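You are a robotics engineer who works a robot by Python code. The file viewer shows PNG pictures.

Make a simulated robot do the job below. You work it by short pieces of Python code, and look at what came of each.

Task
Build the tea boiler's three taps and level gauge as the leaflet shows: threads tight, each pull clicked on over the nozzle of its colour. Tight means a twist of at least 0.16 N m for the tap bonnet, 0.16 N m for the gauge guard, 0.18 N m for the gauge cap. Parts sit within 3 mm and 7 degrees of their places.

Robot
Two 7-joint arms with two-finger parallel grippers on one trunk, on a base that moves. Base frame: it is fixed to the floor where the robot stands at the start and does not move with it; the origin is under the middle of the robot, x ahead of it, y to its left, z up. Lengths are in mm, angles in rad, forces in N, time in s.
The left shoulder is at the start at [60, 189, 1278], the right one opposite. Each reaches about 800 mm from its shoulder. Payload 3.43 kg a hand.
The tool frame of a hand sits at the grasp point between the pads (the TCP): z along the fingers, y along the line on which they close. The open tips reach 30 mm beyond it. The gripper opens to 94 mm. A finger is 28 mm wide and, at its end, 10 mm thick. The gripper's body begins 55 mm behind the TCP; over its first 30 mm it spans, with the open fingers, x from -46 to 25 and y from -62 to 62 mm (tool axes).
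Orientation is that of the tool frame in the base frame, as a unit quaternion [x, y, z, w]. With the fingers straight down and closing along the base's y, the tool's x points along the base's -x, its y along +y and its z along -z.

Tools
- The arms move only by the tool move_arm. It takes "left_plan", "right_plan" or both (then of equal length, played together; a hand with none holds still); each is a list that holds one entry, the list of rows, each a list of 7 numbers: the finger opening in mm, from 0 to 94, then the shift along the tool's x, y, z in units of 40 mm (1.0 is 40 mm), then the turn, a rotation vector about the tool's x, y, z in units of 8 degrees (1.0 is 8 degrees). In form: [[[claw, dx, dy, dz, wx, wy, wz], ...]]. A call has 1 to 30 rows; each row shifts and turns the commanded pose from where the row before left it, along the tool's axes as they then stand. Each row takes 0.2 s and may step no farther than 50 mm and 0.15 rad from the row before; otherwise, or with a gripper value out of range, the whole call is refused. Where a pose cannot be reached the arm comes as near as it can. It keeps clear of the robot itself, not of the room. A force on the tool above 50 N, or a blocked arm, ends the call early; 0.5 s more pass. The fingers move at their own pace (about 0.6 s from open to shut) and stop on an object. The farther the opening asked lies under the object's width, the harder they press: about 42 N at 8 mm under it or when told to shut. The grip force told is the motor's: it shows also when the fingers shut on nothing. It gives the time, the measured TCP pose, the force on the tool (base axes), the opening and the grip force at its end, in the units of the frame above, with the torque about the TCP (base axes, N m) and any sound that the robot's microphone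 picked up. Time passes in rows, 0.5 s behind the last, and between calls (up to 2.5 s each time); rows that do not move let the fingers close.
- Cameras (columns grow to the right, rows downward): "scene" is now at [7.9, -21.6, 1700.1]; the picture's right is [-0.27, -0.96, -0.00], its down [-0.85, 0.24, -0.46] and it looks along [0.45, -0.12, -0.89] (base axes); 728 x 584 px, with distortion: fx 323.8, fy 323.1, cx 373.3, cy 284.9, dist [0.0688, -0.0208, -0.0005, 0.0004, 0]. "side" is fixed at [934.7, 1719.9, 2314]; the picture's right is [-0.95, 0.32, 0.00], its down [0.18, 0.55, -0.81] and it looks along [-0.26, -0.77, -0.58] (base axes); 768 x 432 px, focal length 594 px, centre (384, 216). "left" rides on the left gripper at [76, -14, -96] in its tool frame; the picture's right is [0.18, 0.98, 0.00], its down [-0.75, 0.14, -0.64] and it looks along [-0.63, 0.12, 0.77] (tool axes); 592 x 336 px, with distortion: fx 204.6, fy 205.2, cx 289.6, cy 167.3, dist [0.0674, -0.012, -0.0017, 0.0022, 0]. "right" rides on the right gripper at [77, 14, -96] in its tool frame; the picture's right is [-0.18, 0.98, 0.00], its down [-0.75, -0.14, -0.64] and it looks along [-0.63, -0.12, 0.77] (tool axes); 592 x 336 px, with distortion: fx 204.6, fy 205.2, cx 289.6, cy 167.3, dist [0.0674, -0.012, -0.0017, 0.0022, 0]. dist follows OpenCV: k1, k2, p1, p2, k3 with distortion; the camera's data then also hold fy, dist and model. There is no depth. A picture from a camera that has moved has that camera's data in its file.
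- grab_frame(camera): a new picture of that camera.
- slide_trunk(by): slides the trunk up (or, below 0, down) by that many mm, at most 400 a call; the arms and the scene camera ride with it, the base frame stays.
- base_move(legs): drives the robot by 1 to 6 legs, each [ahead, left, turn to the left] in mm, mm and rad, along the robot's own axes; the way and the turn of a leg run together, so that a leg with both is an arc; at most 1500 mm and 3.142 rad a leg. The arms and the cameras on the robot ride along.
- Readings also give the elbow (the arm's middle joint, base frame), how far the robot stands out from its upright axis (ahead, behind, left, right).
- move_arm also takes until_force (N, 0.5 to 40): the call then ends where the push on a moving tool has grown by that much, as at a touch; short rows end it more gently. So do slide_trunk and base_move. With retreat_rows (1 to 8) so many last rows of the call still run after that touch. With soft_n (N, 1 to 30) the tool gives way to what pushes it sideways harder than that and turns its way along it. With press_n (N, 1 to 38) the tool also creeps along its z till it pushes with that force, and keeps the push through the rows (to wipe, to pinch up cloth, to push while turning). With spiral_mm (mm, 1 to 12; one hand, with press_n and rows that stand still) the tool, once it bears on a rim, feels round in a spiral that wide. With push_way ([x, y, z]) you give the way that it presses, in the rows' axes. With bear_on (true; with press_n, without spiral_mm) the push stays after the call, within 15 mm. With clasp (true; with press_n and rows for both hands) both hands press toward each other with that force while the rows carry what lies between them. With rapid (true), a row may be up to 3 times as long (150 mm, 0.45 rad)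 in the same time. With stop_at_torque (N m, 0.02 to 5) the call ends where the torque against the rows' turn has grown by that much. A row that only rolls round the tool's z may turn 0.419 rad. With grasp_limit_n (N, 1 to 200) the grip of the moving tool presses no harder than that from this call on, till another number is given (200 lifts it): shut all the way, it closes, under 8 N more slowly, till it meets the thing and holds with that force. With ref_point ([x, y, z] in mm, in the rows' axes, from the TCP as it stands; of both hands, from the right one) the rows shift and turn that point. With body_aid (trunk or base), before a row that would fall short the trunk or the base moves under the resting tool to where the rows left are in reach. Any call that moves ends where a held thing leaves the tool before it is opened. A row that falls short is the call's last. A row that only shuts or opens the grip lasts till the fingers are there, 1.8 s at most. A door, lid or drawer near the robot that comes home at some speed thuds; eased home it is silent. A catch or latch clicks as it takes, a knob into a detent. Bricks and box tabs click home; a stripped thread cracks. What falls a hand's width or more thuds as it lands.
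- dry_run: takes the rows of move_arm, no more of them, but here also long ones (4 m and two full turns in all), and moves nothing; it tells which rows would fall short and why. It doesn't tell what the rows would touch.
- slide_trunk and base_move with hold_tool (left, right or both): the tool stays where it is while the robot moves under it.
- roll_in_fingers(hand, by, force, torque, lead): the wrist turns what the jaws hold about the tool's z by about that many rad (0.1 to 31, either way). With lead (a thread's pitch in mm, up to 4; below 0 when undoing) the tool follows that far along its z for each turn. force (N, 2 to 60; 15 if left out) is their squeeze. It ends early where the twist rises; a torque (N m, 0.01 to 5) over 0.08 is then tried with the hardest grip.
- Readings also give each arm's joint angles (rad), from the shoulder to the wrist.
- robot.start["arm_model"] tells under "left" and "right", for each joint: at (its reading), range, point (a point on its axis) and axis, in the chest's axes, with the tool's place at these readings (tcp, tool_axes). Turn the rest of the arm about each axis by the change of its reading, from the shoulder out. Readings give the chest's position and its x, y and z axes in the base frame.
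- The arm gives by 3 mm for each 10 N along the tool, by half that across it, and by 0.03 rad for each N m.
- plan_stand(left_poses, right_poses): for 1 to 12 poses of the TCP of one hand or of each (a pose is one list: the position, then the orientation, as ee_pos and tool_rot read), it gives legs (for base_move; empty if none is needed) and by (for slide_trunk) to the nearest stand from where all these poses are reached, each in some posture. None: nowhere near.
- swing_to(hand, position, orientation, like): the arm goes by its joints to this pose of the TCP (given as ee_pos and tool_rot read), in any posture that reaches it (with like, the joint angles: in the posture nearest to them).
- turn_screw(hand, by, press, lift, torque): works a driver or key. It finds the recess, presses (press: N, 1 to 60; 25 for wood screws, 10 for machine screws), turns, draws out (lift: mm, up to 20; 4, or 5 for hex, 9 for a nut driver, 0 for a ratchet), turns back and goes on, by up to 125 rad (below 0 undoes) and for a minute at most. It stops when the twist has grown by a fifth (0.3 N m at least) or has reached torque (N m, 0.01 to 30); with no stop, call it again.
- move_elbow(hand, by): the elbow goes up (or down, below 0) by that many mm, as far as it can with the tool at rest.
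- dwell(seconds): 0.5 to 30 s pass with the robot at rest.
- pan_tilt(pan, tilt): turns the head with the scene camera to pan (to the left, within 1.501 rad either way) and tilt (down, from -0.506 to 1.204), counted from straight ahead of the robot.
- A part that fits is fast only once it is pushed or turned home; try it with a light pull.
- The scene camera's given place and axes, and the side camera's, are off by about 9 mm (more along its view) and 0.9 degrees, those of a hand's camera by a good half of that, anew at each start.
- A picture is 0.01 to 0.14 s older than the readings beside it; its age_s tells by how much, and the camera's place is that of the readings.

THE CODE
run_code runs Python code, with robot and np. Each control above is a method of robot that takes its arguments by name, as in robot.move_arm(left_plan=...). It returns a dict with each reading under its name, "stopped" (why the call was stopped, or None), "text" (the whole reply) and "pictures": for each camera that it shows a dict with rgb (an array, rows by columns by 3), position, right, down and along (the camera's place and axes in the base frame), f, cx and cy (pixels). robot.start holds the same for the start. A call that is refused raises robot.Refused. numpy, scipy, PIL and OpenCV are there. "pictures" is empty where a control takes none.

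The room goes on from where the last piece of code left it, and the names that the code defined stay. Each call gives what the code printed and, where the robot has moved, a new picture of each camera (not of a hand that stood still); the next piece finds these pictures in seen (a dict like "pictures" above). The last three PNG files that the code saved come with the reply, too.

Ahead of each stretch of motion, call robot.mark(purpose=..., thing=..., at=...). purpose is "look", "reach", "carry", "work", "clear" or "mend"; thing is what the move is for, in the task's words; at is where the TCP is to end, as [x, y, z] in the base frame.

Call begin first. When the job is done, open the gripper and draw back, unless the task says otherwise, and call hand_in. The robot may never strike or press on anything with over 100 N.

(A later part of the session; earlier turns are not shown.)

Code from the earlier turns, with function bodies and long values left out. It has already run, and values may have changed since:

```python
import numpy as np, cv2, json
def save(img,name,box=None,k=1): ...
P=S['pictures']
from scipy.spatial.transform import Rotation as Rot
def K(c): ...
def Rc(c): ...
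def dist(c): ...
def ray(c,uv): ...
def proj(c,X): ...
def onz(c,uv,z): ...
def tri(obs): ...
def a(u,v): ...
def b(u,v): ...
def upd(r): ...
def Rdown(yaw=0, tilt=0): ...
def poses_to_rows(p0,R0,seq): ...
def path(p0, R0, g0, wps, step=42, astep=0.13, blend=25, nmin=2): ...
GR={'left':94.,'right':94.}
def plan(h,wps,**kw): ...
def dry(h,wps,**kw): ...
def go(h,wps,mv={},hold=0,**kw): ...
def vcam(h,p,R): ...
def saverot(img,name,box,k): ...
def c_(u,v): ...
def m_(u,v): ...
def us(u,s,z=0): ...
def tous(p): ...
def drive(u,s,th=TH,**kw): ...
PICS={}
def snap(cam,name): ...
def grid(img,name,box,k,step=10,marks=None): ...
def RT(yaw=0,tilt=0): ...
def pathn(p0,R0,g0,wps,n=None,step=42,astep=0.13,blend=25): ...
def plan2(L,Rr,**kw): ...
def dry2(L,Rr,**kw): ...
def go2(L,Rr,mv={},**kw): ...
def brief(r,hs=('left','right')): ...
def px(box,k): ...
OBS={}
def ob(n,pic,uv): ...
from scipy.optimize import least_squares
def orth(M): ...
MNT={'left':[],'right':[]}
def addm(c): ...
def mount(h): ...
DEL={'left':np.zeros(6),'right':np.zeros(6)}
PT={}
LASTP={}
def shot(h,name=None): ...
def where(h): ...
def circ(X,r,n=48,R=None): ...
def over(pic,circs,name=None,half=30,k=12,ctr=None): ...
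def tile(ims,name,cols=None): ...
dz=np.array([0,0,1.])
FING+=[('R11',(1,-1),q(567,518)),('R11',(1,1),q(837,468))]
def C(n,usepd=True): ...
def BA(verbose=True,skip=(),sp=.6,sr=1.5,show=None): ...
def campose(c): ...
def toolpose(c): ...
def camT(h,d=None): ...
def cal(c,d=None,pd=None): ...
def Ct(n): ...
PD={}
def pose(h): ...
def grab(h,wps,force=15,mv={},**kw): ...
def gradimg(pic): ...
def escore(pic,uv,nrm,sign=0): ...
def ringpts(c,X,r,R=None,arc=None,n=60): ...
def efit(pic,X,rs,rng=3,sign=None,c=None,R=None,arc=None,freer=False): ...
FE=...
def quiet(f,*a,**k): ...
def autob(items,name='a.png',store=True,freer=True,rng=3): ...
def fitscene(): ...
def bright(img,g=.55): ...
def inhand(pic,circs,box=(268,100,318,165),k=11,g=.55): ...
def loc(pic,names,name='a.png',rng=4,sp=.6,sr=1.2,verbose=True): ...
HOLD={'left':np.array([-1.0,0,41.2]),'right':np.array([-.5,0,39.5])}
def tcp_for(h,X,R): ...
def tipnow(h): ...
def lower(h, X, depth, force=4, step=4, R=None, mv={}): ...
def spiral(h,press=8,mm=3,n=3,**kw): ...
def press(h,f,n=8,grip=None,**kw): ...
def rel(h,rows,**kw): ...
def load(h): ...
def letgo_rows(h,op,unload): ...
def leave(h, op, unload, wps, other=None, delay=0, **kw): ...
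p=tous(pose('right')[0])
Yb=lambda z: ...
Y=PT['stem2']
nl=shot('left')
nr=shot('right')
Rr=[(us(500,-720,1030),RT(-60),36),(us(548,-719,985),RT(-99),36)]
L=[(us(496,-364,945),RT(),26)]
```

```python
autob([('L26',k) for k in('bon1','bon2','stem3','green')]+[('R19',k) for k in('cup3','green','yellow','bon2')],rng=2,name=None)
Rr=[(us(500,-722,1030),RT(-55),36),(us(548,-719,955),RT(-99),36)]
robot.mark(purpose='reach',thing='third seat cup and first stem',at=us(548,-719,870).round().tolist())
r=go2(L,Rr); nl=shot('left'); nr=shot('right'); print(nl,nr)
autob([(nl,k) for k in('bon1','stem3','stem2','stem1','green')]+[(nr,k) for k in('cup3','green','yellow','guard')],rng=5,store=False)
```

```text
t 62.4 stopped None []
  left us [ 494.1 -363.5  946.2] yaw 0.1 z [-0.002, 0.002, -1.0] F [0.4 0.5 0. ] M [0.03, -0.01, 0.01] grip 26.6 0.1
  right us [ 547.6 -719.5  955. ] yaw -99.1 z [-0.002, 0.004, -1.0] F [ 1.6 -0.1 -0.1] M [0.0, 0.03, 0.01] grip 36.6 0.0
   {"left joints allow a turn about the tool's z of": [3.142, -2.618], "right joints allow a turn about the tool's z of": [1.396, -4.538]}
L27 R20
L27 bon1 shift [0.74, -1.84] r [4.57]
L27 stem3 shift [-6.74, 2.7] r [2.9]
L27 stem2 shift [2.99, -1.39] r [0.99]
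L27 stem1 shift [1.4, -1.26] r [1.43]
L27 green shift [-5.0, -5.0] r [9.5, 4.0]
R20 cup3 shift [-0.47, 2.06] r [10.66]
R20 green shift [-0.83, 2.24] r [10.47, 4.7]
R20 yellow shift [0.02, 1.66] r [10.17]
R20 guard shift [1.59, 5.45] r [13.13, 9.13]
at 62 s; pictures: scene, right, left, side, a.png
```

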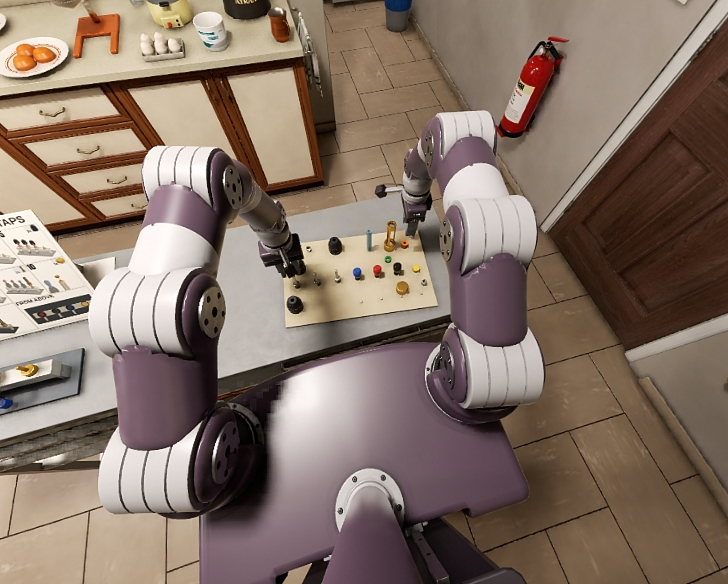

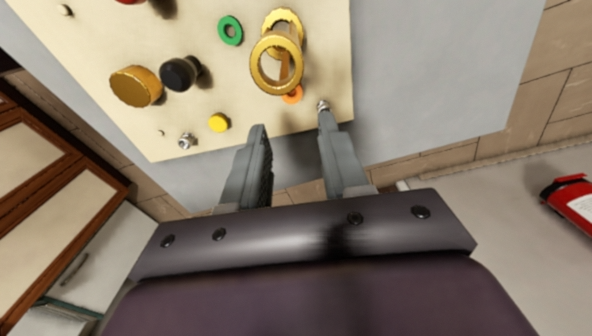

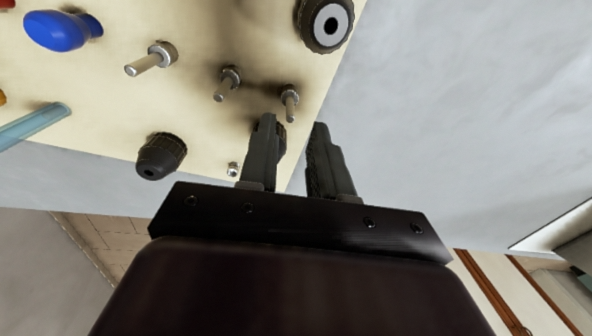

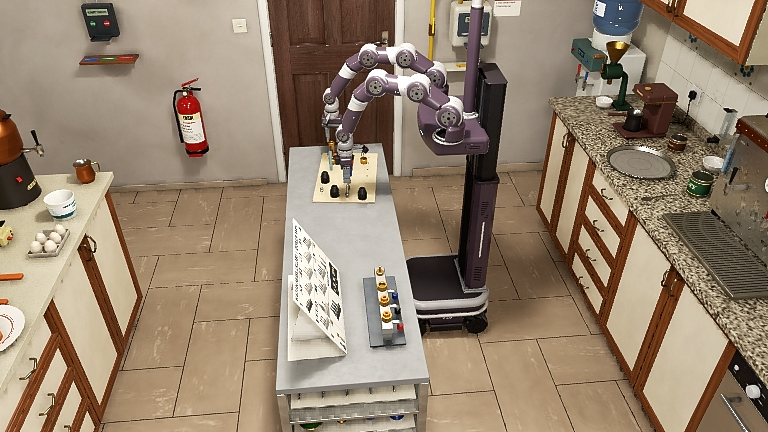

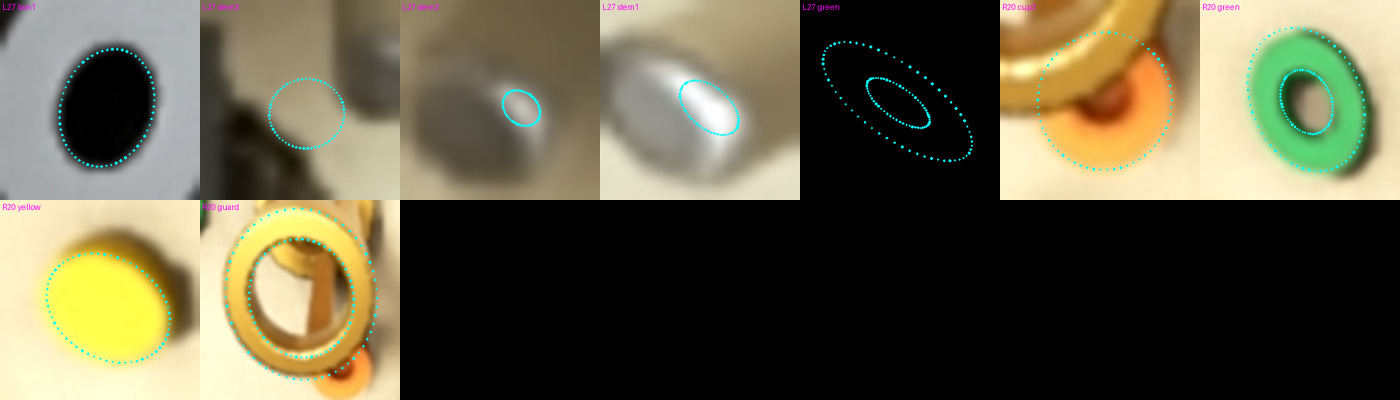

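```python
autob([('L27','bon1')]+[('R20',k) for k in('cup3','green','yellow','guard')],rng=6,name=None)
CONTACT=[('L23','s_red',30.0-.2),('R17','s_black',30.2)]
def BA(verbose=True,skip=(),sp=.55,sr=1.2,show=None,contact=True):
    names=[n for n,o in OBS.items() if len([p for p in o if p[0] in 'LR'])>1 and n not in skip]
    X0=[PT[n] if n in PT else tri([(C(p),uv) for p,uv in OBS[n].items() if p[0] in 'LR'])[0] for n in names]
    bypic={}
    for i,n in enumerate(names):
        for p,uv in OBS[n].items():
            if p[0] in 'LR': bypic.setdefault(p,[]).append((i,uv))
    pics=list(bypic); npc=len(pics); o=15+6*npc
    for p in set(pics)|set(f[0] for f in FING): PICS[p].pop('_tp',None); PICS[p]['_tp']=toolpose(PICS[p])
    mt={h:mount(h) for h in MNT}; Kc=K(P['left']); Dc=dist(P['left'])
    pi=np.concatenate([[j]*len(l) for j,l in enumerate(bypic.values())]); xi=np.concatenate([[i for i,_ in l] for l in bypic.values()]); UV=np.concatenate([[u for _,u in l] for l in bypic.values()])
    hi=np.array([PICS[p]['cam']=='right' for p in pics],int)[pi]
    T0=np.array([PICS[p]['_tp'][0] for p in pics]); R0=Rot.concatenate([PICS[p]['_tp'][1] for p in pics])
    fh=np.array([PICS[p]['cam']=='right' for p,_,_ in FING],int); fs=np.array([s for _,s,_ in FING],float); fg=np.array([PICS[p]['grip']/2 for p,_,_ in FING]); fuv=np.array([u for _,_,u in FING])
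    def pj(Y):
        x=Y[:,0]/Y[:,2];y=Y[:,1]/Y[:,2];r2=x*x+y*y;k=1+Dc[0]*r2+Dc[1]*r2*r2
        return np.c_[Kc[0,0]*(x*k+2*Dc[2]*x*y+Dc[3]*(r2+2*x*x))+Kc[0,2],Kc[1,1]*(y*k+Dc[2]*(r2+2*y*y)+2*Dc[3]*x*y)+Kc[1,2]]
    def f(x,lab=False):
        w,dy,dz_=x[12:15]; pd=x[15:o].reshape(-1,6); X=x[o:].reshape(-1,3)
        oc=[];Mc=[]
        for h,d in(('left',x[:6]),('right',x[6:12])): oc.append(mt[h][0]+mt[h][1]@d[:3]); Mc.append(mt[h][1]@Rot.from_rotvec(d[3:]/1000).as_matrix())
        oc=np.array(oc);Mc=np.array(Mc); T=T0+pd[:,:3]; Rm=(Rot.from_rotvec(pd[:,3:]/1000)*R0).as_matrix()
        Yt=np.einsum('nji,nj->ni',Rm[pi],X[xi]-T[pi]); r1=(pj(np.einsum('nji,nj->ni',Mc[hi],Yt-oc[hi]))-UV)/.3
        Ft=np.c_[fs[:,0]*w,fs[:,1]*(fg+dy),np.full(len(fg),30+dz_)]; r2=(pj(np.einsum('nji,nj->ni',Mc[fh],Ft-oc[fh]))-fuv)/.7
        if lab: return [(pics[j],names[i]) for j,i in zip(pi,xi)]+[(p,s) for p,s,_ in FING],np.r_[r1,r2]
        rc=[(T[pics.index(p)][2]-d-X[names.index(n)][2])/.5 for p,n,d in CONTACT] if contact else []
        return np.concatenate([r1.ravel(),r2.ravel(),x[:3]/4,x[3:6]/8,x[6:9]/4,x[9:12]/8,[(w-13)/2,dy/1.,dz_/2.],(pd[:,:3]/sp).ravel(),(pd[:,3:]/sr).ravel(),rc])
    x0=np.r_[DEL['left'],DEL['right'],13,0,0,np.ravel([PD.get(p,np.zeros(6)) for p in pics]),np.ravel(X0)]
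    s=least_squares(f,x0,loss='soft_l1',f_scale=2,max_nfev=30); x=s.x
    DEL['left']=x[:6].copy();DEL['right']=x[6:12].copy()
    cov=np.linalg.inv(s.jac.T@s.jac); sg=np.sqrt(np.diag(cov))
    for j,p in enumerate(pics): PD[p]=x[15+6*j:21+6*j].copy()
    for i,n in enumerate(names): PT[n]=x[o+3*i:o+3+3*i].copy()
    if verbose:
        print('cost %.1f'%s.cost,'L',x[:6],'R',x[6:12],'w,dy,dz',x[12:15],'cam in tool',camT('left')[0],camT('right')[0])
        for i,n in enumerate(names):
            if show is None or n in show: print(' ',n,tous(PT[n]),sg[o+3*i:o+3+3*i],len(OBS[n]))
        L,res=f(x,True); print('rms %.2f'%np.sqrt((res**2).mean()),[(l,np.round(r_,1).tolist()) for l,r_ in zip(L,res) if np.abs(r_).max()>2.2])
BA(show=('s_red','s_black','cup3'),contact=False)
BA(show=('s_red','s_black','s_blue','c_red','cup3','guard','stem1','stem2','stem3','matFR','green','yellow','peg1'))
tile([over('L27',[(PT[k],3.7),(PT[k]-45*dz,8.5)],half=h_,k=220/h_) for k,h_ in(('stem3',24),('stem2',24),('stem1',32))],'a.png')
```

```text
cost 52.2 L [-3.8  2.5 -9.2 -2.3 14.2 -1.8] R [-2.5  0.7 -3.1 -1.  -1.7  6.2] w,dy,dz [13.3  1.   2.6] cam in tool [  80.   -18.5 -105.2] [ 78.4  12.2 -99.2]
  cup3 [ 548.1 -715.6  847.1] [0.4 0.5 2.2] 10
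  s_red [394.3 478.4 911.4] [0.7 0.4 2.4] 3
  s_black [395.3 404.3 911.8] [0.5 0.4 2.2] 12
rms 0.48 []
cost 53.8 L [ -3.9   4.  -11.3  -2.5  14.9  -1.6] R [-2.6  2.2 -5.1 -1.  -1.4  6.2] w,dy,dz [13.4  1.1  0.3] cam in tool [  80.2  -18.7 -107.8] [  78.5   12.2 -101.7]
  cup3 [ 548.  -715.6  849.6] [0.4 0.5 1. ] 10
  green [ 513.  -650.7  836. ] [0.4 0.4 0.9] 10
  stem1 [ 481.5 -483.9  890.6] [0.5 0.3 0.9] 6
  peg1 [ 395.6 -535.2  832. ] [0.5 0.4 1. ] 3
  yellow [ 455.5 -722.9  841.3] [0.4 0.4 0.9] 8
  matFR [ 605.5 -779.9  826.5] [0.7 1.1 1.3] 4
  stem3 [ 494.3 -364.7  892.4] [0.6 0.4 0.9] 5
  stem2 [ 487.5 -424.4  891.6] [0.6 0.5 1. ] 5
  s_red [393.7 478.1 915.1] [0.7 0.4 0.6] 3
  s_black [394.9 404.3 914.7] [0.5 0.4 0.5] 12
  s_blue [396.2 329.4 914.7] [0.4 0.5 0.7] 15
  c_red [394.6 478.5 924.3] [0.5 0.3 0.7] 5
  guard [ 556.9 -668.6  945.6] [0.4 0.4 0.9] 3
rms 0.47 []
at 62 s; pictures: a.png
```

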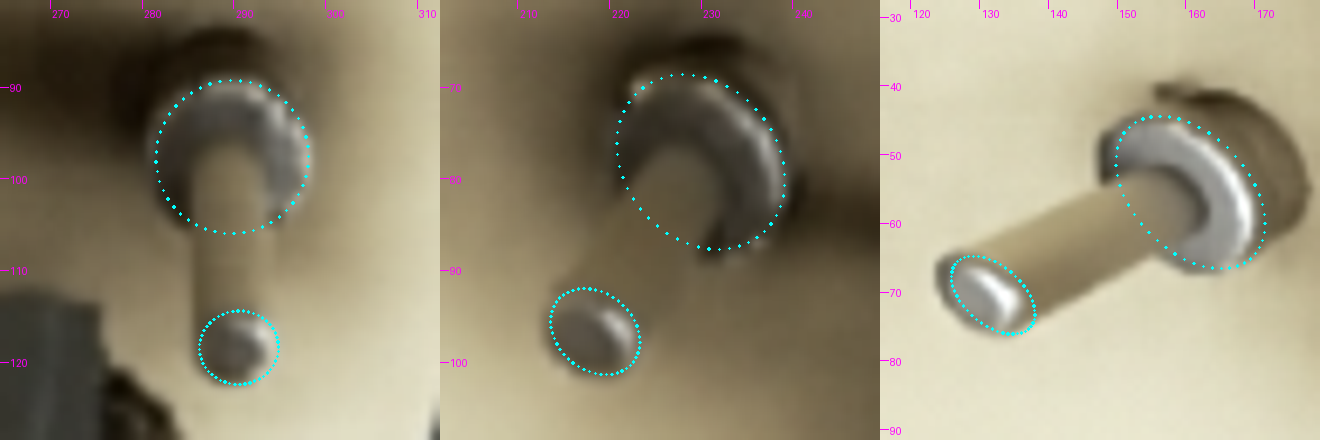

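```python
def grab2(L,Rr,force=15,**kw):
    o=plan2(L,Rr,**kw)
    for h in o: o[h]+=[[o[h][-1][0],0,0,0,0,0,0],[0,0,0,0,0,0,0]]; GR[h]=0.
    r=upd(robot.move_arm(left_plan=[o['left']],right_plan=[o['right']],grasp_limit_n=force)); brief(r); return r
pl=tous(PT['stem3']); pr=tous(PT['cup3'])
L=[(us(pl[0],pl[1]-.2,894),RT(),26)]; Rr=[(us(pr[0]-.3,pr[1]-2,871),RT(-99),36)]
r=grab2(L,Rr,force=20,step=18); nl=shot('left'); nr=shot('right'); print(nl,nr)
loc(nl,['bon1'],name=None) if proj(C(nl),PT['bon1'])[0,1]>8 else None
loc(nr,['green','yellow'],name='b.png')
for h,n,k in(('left',nl,'stem3'),('right',nr,'cup3')):
    c=C(n); print(h,c['R'].inv().apply(PT[k]-c['t']))
```

```text
t 65.3 stopped None []
  left us [ 493.4 -366.   893.9] yaw 0.1 z [0.002, 0.004, -1.0] F [-0.5 -0.   0.4] M [0.0, 0.0, 0.03] grip 7.0 33.2
  right us [ 547.2 -717.7  871.7] yaw -99.0 z [-0.003, -0.003, -1.0] F [0.4 1.5 0. ] M [-0.01, 0.03, 0.02] grip 21.0 19.4
   {'left_mean force': [0.12, 0.13, -0.02], 'right_mean force': [0.04, 0.03, -0.28], "left joints allow a turn about the tool's z of": [3.142, -2.618], "right joints allow a turn about the tool's z of": [1.396, -4.538]}
L28 R21
loc L28 pd [-0.  -0.3 -0.1] [-0.  -0.   0.1] res [-0.04, -0.01] tcp [494.0, -365.7, 893.71] z [0.0002, 0.0042, -1.0]
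R21 green shift [-0.8, 2.35] r [10.39, 4.54]
R21 yellow shift [-5.56, -0.32] r [7.89]
loc R21 pd [1.6 0.7 0.7] [0.2 0.1 1.1] res [-0.36, -0.41, 4.65, 0.77] tcp [548.33, -717.49, 872.52] z [-0.004, -0.0022, -1.0]
left [-0.3  1.   1.4]
right [ 1.9 -0.5 23. ]
at 65 s; pictures: scene, right, left, side, b.png
```

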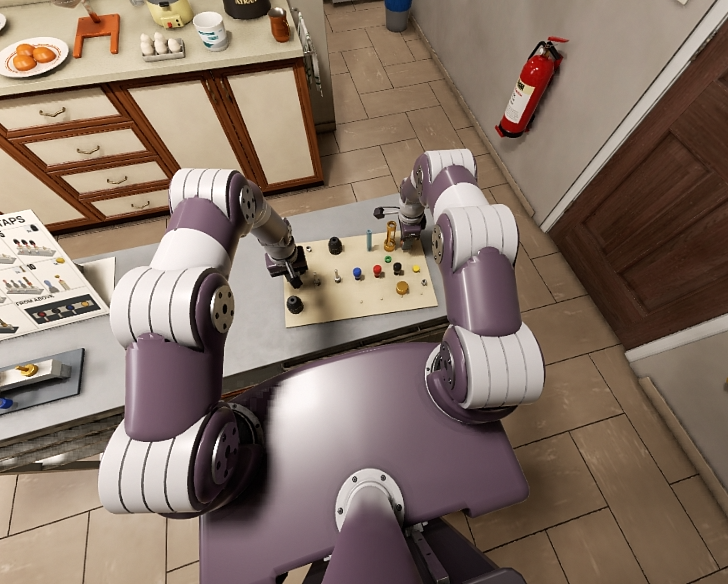

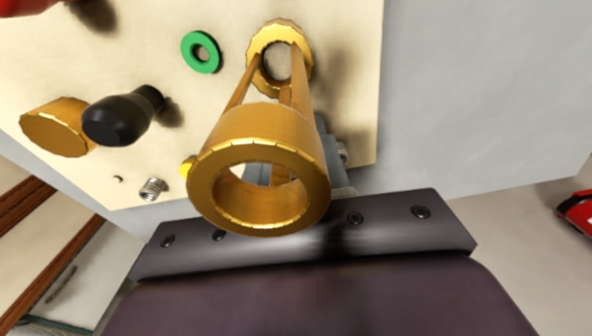

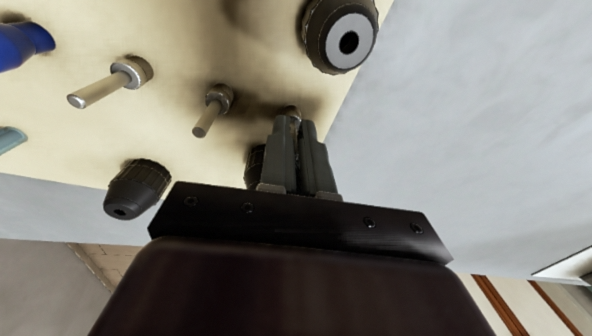

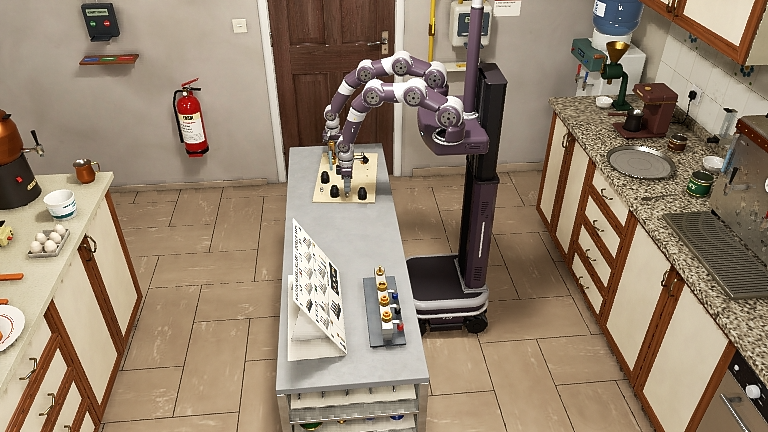

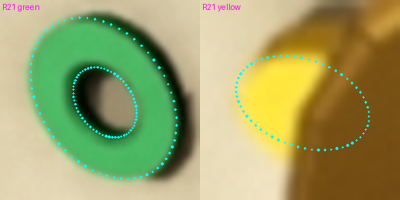

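```python
OBS['yellow'].pop('R21'); PD.pop('R21')
pl=tous(pose('left')[0]); pr=tous(pose('right')[0])
L=[(us(pl[0],pl[1],975),RT(),0),(us(440,-270,1050),RT(),0),(us(380,-120,1060),RT(),0)]
Rr=[(us(pr[0],pr[1],1015),RT(-99),0),(us(490,-640,1040),RT(-55),0),(us(390,-430,1030),RT(),0)]
d=dry2(L,Rr)
robot.mark(purpose='carry',thing='third seat cup and first stem',at=Rr[-1][0].round().tolist())
r=go2(L,Rr); nl=shot('left'); nr=shot('right'); print(nl,nr)
tile([inhand(nl,[([0,0,1.4],3.7),([0,0,46.4],8.5),([0,0,52],8.5),([0,0,64],3.5)],box=(265,85,320,170),k=9,g=.7),inhand(nr,[([1.9,0,22.4],11),([1.9,0,43],10.2)],box=(265,85,320,170),k=9)],'a.png')
```

```text
18 every row is in reach
t 70.1 stopped None []
  left us [ 380.3 -118.4 1058.6] yaw -0.4 z [0.001, -0.006, -1.0] F [-0.7 -1.2 -0.3] M [0.02, 0.02, 0.01] grip 6.9 33.3
  right us [ 389.6 -430.1 1030.7] yaw 0.2 z [0.003, -0.006, -1.0] F [-0.5  0.4  0.7] M [-0.01, 0.03, 0.02] grip 20.8 19.5
   {"left joints allow a turn about the tool's z of": [2.443, -3.316], "right joints allow a turn about the tool's z of": [2.443, -3.491]}
L29 R22
at 70 s; pictures: scene, right, left, side, a.png
```

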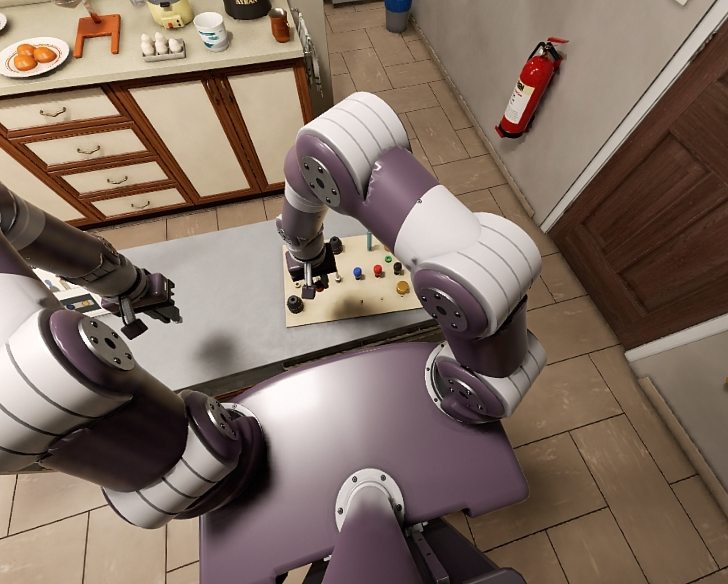

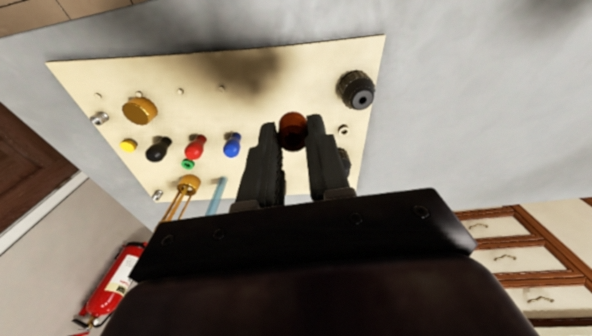

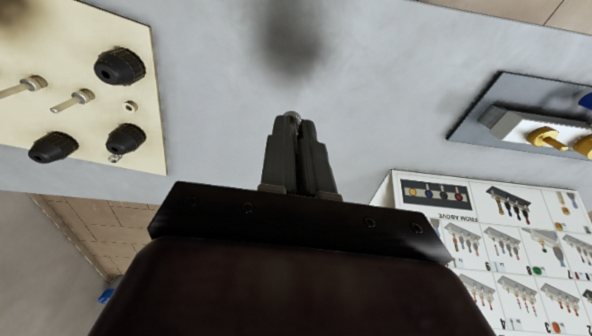

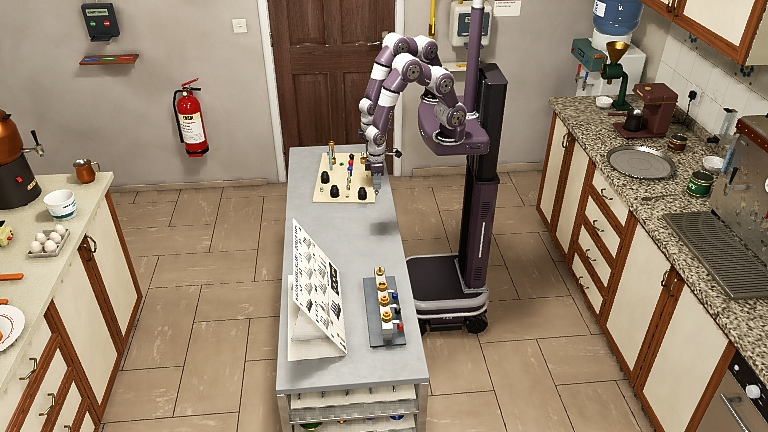

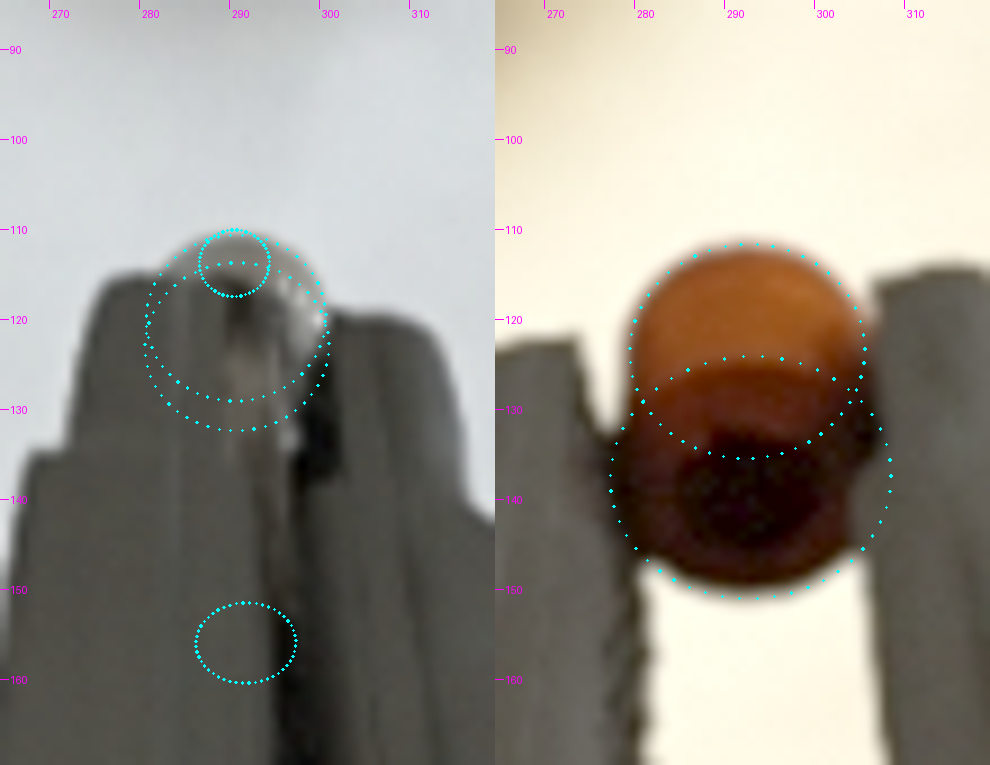

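```python
HOLD['right']=np.array([2.3,0,44.4]); HOLD['left']=np.array([-.2,0,64])
robot.mark(purpose='carry',thing='third seat cup to the blue tap',at=tcp_for('right',PT['s_blue']-12*dz,RT()).round().tolist())
r=drive(5,290); nl=shot('left'); nr=shot('right'); print(nl,nr)
PT['c_black']=PT['s_black']+9.6*dz
autob([(nr,'c_black'),(nr,'c_red'),(nr,'s_blue'),(nl,'c_black'),(nl,'c_red')],rng=2.5,name='b.png')
BA(show=('s_blue','c_red','c_black'))
X=PT['s_blue']
r=go('right',[(tcp_for('right',X+25*dz,RT()),RT(),0),(tcp_for('right',X+4*dz,RT()),RT(),0)],step=25,blend=12); n=shot('right'); print(n)
loc(n,['c_red','c_black'],rng=2,name='a.png'); print('tip - target',tous(tipnow('right')-X))
c=C(n); grid(bright(c['rgb'],.7),'c.png',(255,85,330,160),6,10,[proj(c,circ(X,12.1)),proj(c,circ(X,16.9))])
```

```text
t 74.8 stopped None []
  left us [ 374.   601.1 1058.2] yaw -0.6 z [0.001, -0.008, -1.0] F [-0.  -0.3 -0.7] M [-0.02, -0.01, 0.03] grip 6.9 33.3
  right us [ 381.6  289.3 1030. ] yaw 0.1 z [0.003, -0.006, -1.0] F [ 0.8 -0.  -0.6] M [0.01, -0.02, -0.01] grip 20.8 19.9
base [  3.4 278.6   0. ] -13.06343772898277
L30 R23
R23 c_black shift [-1.78, 0.74] r [10.99]
R23 c_red shift [-0.9, 0.02] r [10.81]
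R23 s_blue shift [-1.28, 0.74] r [16.77, 11.55]
L30 c_black shift [-0.16, 0.54] r [10.88]
L30 c_red shift [0.18, -0.01] r [10.85]
cost 58.3 L [ -4.    3.9 -11.7  -2.4  14.6  -1.7] R [-2.4  2.1 -5.6 -1.2 -1.8  6.1] w,dy,dz [13.4  1.3  0.4] cam in tool [  80.3  -18.7 -108.1] [  78.8   12.3 -102. ]
  s_blue [396.1 329.  914.6] [0.4 0.4 0.7] 16
  c_red [394.3 478.5 924.6] [0.5 0.3 0.7] 7
  c_black [395.  403.6 924.4] [0.5 0.4 0.8] 3
rms 0.47 []
t 76.2 stopped None []
  right us [400.2 328.7 962.8] yaw 0.1 z [0.0, 0.0, -1.0] F [-0.8 -0.2  0. ] M [0.02, 0.03, 0.0] grip 20.8 20.2
   {"right joints allow a turn about the tool's z of": [2.269, -3.491]}
R24
R24 c_red shift [-1.58, 0.77] r [10.76]
R24 c_black shift [-0.41, 0.56] r [10.89]
loc R24 pd [-0.5  0.1  0.4] [0.4 0.1 0.3] res [0.14, -0.0, -0.17, -0.02] tcp [399.38, 329.19, 962.56] z [-0.0009, 0.0003, -1.0]
tip - target [0.9 0.2 3.6]
at 76 s; pictures: scene, right, left, side, b.png, a.png, c.png
```

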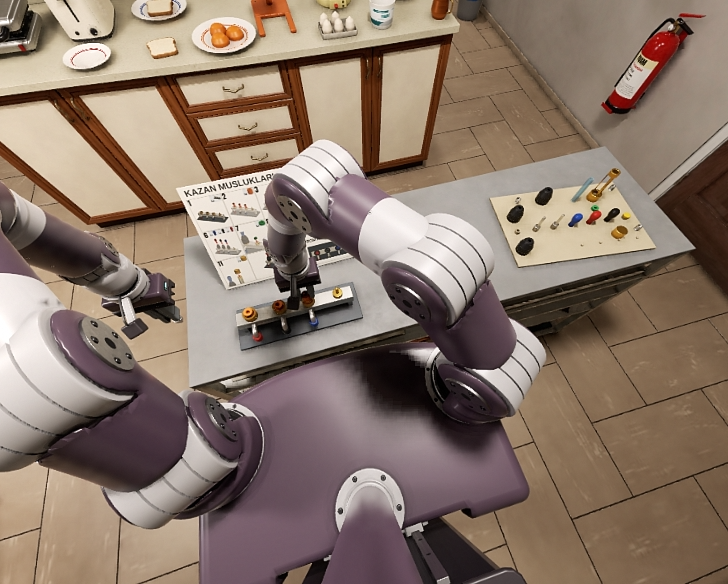

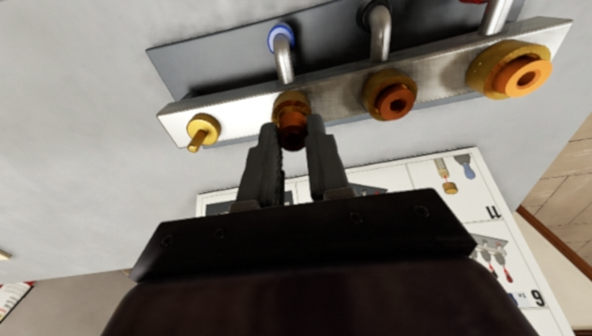

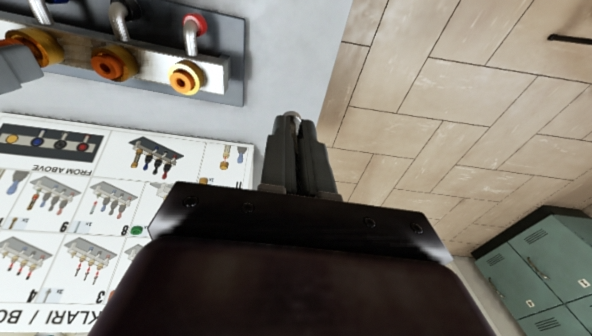

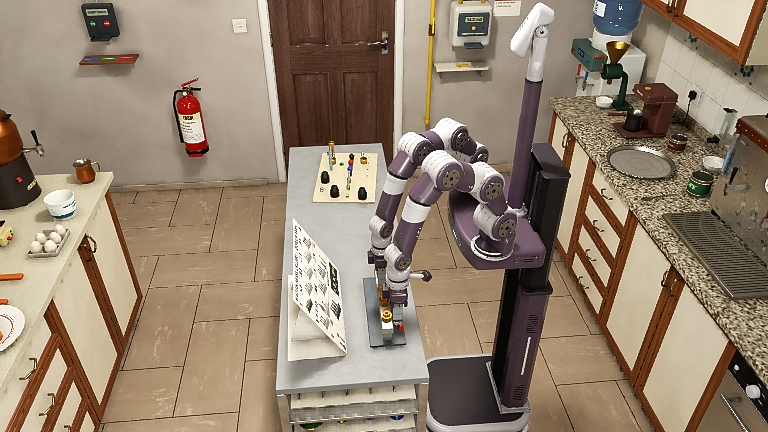

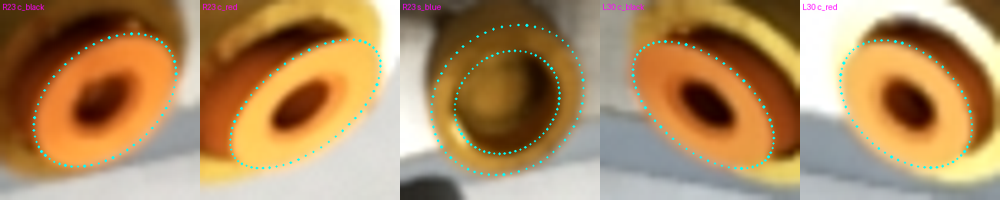

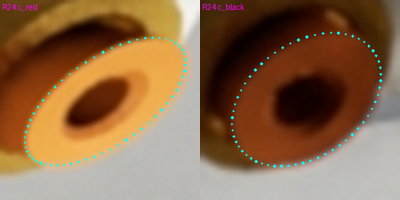

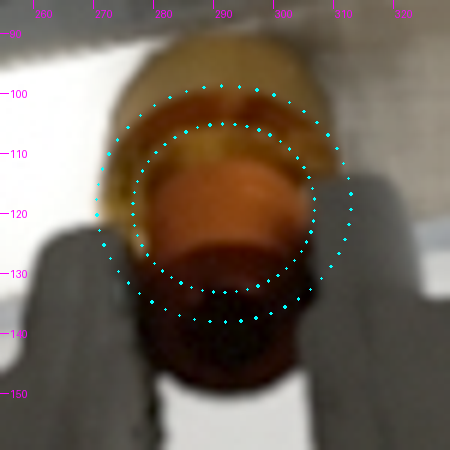

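```python
r=lower('right',X,14,force=5,step=3.5)
n=LASTP['right']; loc(n,['c_red','c_black'],rng=2,name=None); print(tous(tipnow('right')-X))
```

```text
t 77.9 stopped stopped in row 6 (right hand): the force on the tool changed by as much as was asked; the commanded pose now lies on the row's line, as far along as the tool got []
  right us [397.7 328.  954.2] yaw 0.1 z [-0.002, -0.002, -1.0] F [0.6 0.  0.8] M [-0.0, -0.08, 0.0] grip 20.8 19.5
   {"right joints allow a turn about the tool's z of": [2.269, -3.491], 'stopped in row 6 (right hand)': "the force on the tool changed by as much as was asked; the commanded pose now lies on the row's line, as far along as the tool got"}
R25 tip - target [-0.8 -0.6 -4.1]
loc R25 pd [ 0.4 -0.4 -0.1] [-0.2 -0.1 -0.2] res [-0.05, 0.0, 0.01, 0.04] tcp [398.13, 328.15, 954.74] z [-0.0006, -0.0021, -1.0]
[-0.3 -0.9 -4.2]
at 78 s; pictures: scene, right, side
```

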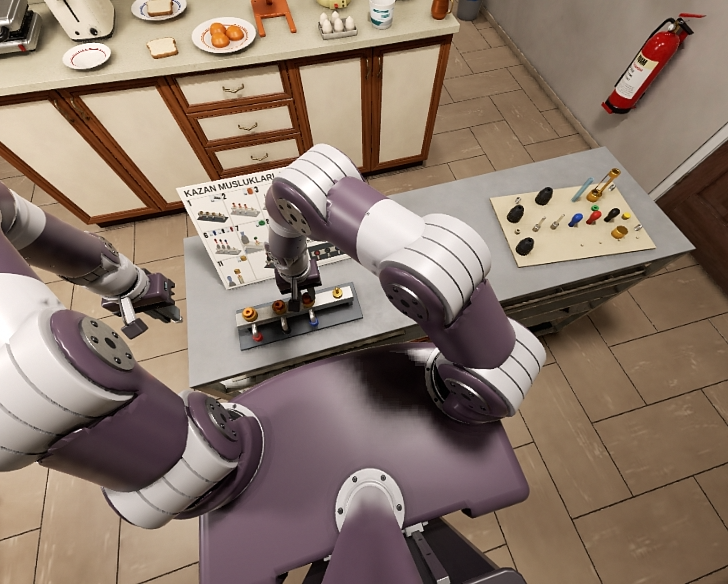

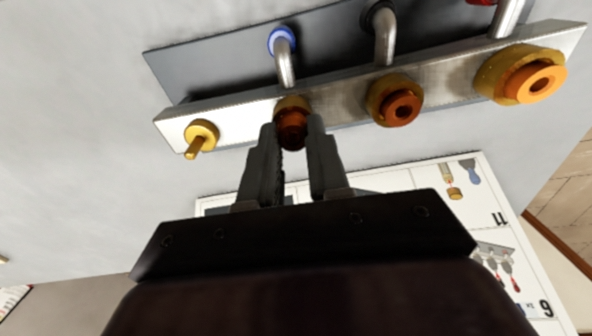

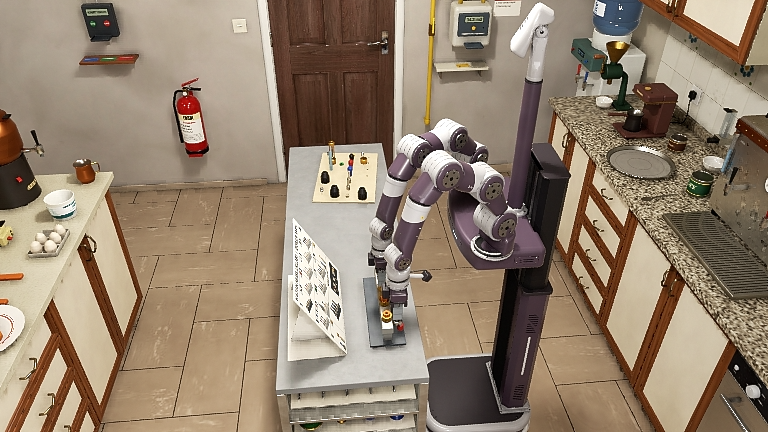

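```python
robot.mark(purpose='work',thing='third seat cup into the blue tap',at=tcp_for('right',X-12*dz,RT()).round().tolist())
r=spiral('right',10,2)
n=shot('right'); loc(n,['c_red','c_black'],rng=2,name=None); print(n,tous(tipnow('right')-X))
```

```text
t 81.9 stopped stopped in row 3 (right hand): it sank and bears again, or is held from two sides; the commanded pose is now the measured one []
  right us [399.1 329.1 945.9] yaw -0.1 z [-0.008, -0.001, -1.0] F [ 1.1 -0.6 -0.5] M [-0.03, -0.06, 0.0] grip 20.8 19.8
   {'left_mean force': [0.08, -0.09, -0.36], 'right_mean force': [0.27, -0.96, 6.42], "right joints allow a turn about the tool's z of": [2.269, -3.491], 'the right tool went since the first touch': [1.1, -0.5, -9.0], 'stopped in row 3 (right hand)': 'it sank and bears again, or is held from two sides; the commanded pose is now the measured one'}
['the right tool went since the first touch: [1.1, -0.5, -9.0]', 'stopped in row 3 (right hand): it sank and bears again, or is held from two sides; the commanded pose is now the measured one']
loc R26 pd [ 0.1 -0.3 -0.4] [-0.2 -0.  -0.3] res [-0.04, 0.1, 0.01, -0.14] tcp [399.51, 328.56, 944.96] z [-0.0085, 0.0002, -1.0]
R26 [  0.7  -0.4 -14. ]
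at 82 s; pictures: scene, right, side
```

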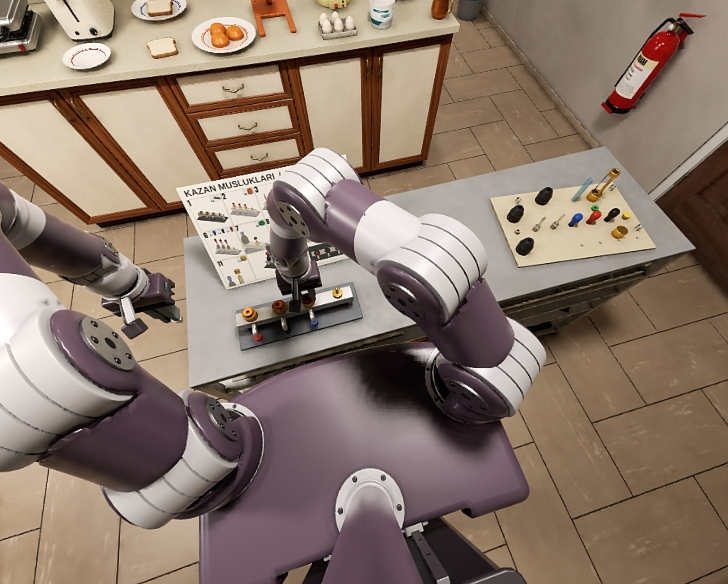

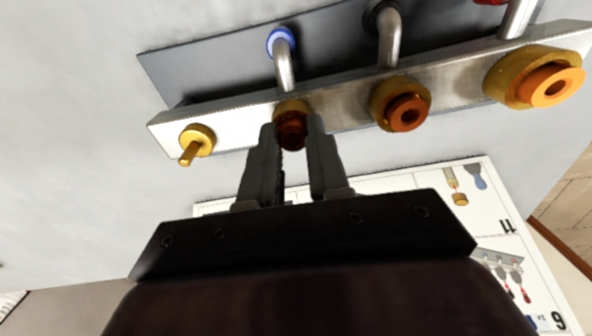

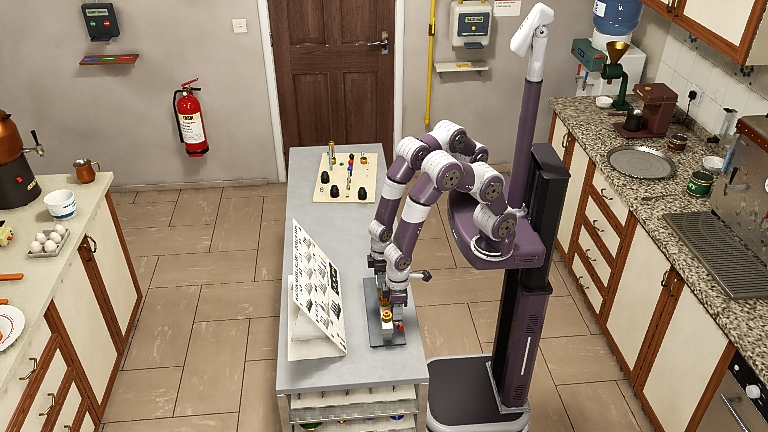

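```python
p=tous(pose('right')[0]); X=PT['c_red']
Rr=[(us(p[0],p[1],990),RT(),36),(us(385,255,1060),RT(),30)]
L=[(tcp_for('left',X+16*dz,RT()),RT(),0)]
d=dry2(L,Rr)
robot.mark(purpose='carry',thing='stem to the red tap',at=tcp_for('left',X-10*dz,RT()).round().tolist())
r=leave('right',34,0,Rr,other=L,delay=1,step=30); nl=shot('left'); nr=shot('right'); print(nl,nr)
PT['c_blue']=PT['s_blue']+9.6*dz; FE['c_blue']=([11],[0])
autob([(nr,'c_blue'),(nr,'c_black'),(nl,'c_black'),(nl,'c_blue')],rng=2.5,name='b.png')
BA(show=('c_blue','c_red','c_black'))
c=C(nr); t,R=pose('left'); uv=proj(c,t+R.apply([0,0,55]))[0]; print(uv,'tip - target',tous(tipnow('left')-PT['c_red']))
x,y=int(uv[0]),int(uv[1])
im1=grid(c['rgb'],None,(x-50,y-35,x+40,y+35),9,10,[proj(c,circ(t+R.apply([-.2,0,z]),r_,R=R)) for z,r_ in((46.4,8.5),(52,8.5),(62,3.5))])
c=C(nl); im2=grid(bright(c['rgb'],.7),None,(260,75,325,145),9,10,[proj(c,circ(PT['c_red'],11)),proj(c,circ(PT['c_red'],5.5))])
tile([im1,im2],'a.png')
```

```text
5 every row is in reach
t 84.5 stopped None []
  left us [ 393.4  476.7 1003.8] yaw -0.2 z [0.002, 0.0, -1.0] F [-0.1  0.2  0.1] M [0.0, 0.04, -0.01] grip 6.9 32.8
  right us [ 384.3  255.1 1059.5] yaw 0.2 z [0.002, 0.0, -1.0] F [-0.8 -0.4  0.4] M [-0.02, -0.04, 0.02] grip 30.1 0.1
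   {"left joints allow a turn about the tool's z of": [2.967, -2.967], "right joints allow a turn about the tool's z of": [2.443, -3.491]}
L31 R27
R27 c_blue shift [0.23, -0.16] r [11.85]
R27 c_black shift [0.32, -0.94] r [11.06]
L31 c_black shift [-0.07, 0.66] r [10.91]
L31 c_blue shift [-0.29, 0.51] r [10.91]
cost 61.8 L [ -4.1   3.8 -11.7  -2.5  14.6  -1.6] R [-2.4  2.  -5.5 -1.4 -2.1  6.3] w,dy,dz [13.4  1.2  0.4] cam in tool [  80.3  -18.7 -108.1] [  78.7   12.4 -101.9]
  c_red [394.3 478.4 924.6] [0.5 0.3 0.7] 10
  c_black [394.9 403.6 924.5] [0.4 0.3 0.7] 8
  c_blue [396.2 329.  924.5] [0.5 0.4 1. ] 2
rms 0.47 []
[546.   49.7] tip - target [-0.4 -1.6 15.4]
at 84 s; pictures: scene, right, left, side, b.png, a.png
```

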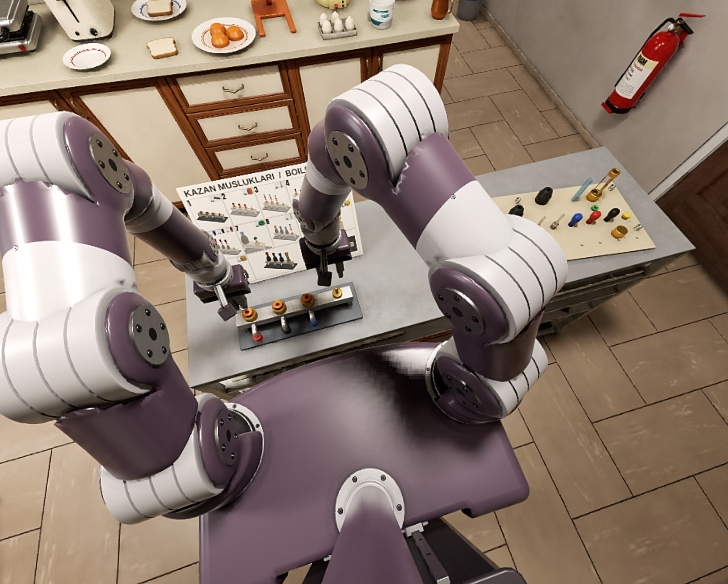

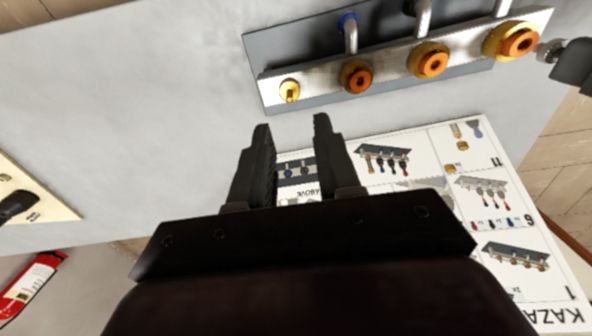

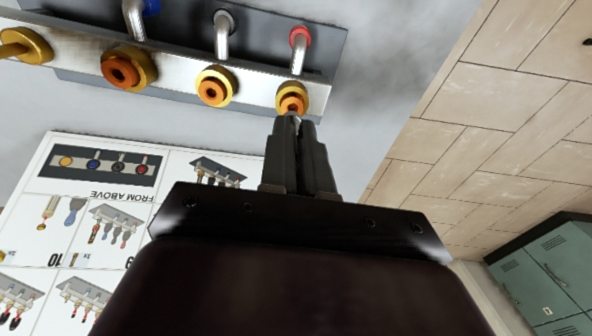

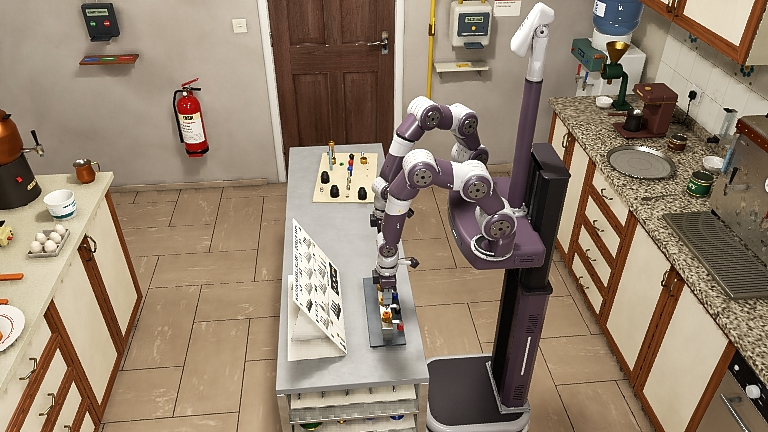

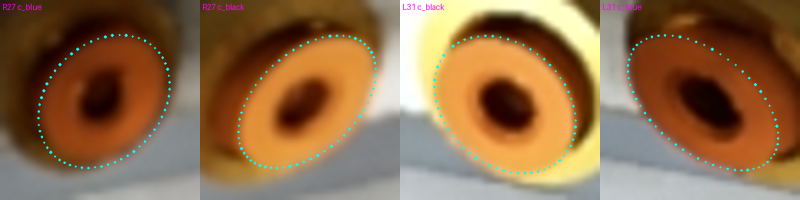

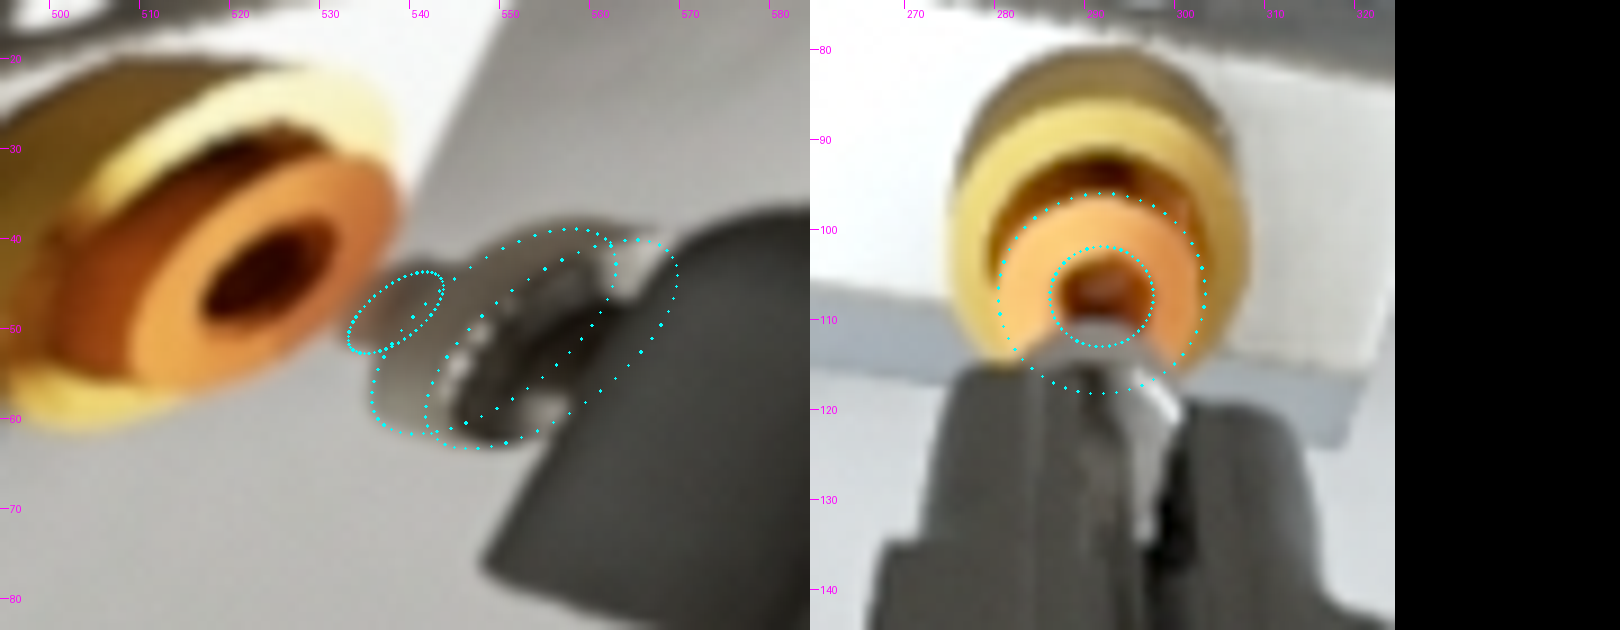

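```python
HOLD['left']=np.array([0,0,62.]); X=PT['c_red']
r=lower('left',X,12,force=4,step=4)
n=LASTP['left']; loc(n,['c_blue','c_black'],rng=2,name=None); print(tous(tipnow('left')-X))
nr=shot('right'); grid(PICS[nr]['rgb'],'a.png',(490,15,580,85),7,10)
```

```text
t 87.0 stopped stopped in row 9 (left hand): the force on the tool changed by as much as was asked; the commanded pose now lies on the row's line, as far along as the tool got []
  left us [393.2 479.  977.7] yaw -0.2 z [0.0, 0.0, -1.0] F [0.4 0.5 0.1] M [0.04, -0.02, -0.01] grip 6.9 33.2
   {"left joints allow a turn about the tool's z of": [2.967, -2.967], 'stopped in row 9 (left hand)': "the force on the tool changed by as much as was asked; the commanded pose now lies on the row's line, as far along as the tool got"}
L32 tip - target [-0.   0.8 -9.2]
loc L32 pd [ 0.5 -0.3  0.2] [-0.3 -0.1  0.7] res [0.0, 0.37, -0.08, -0.29] tcp [394.74, 478.94, 977.6] z [0.0001, -0.0014, -1.0]
[ 0.5  0.4 -9. ]
at 87 s; pictures: scene, left, side, a.png
```

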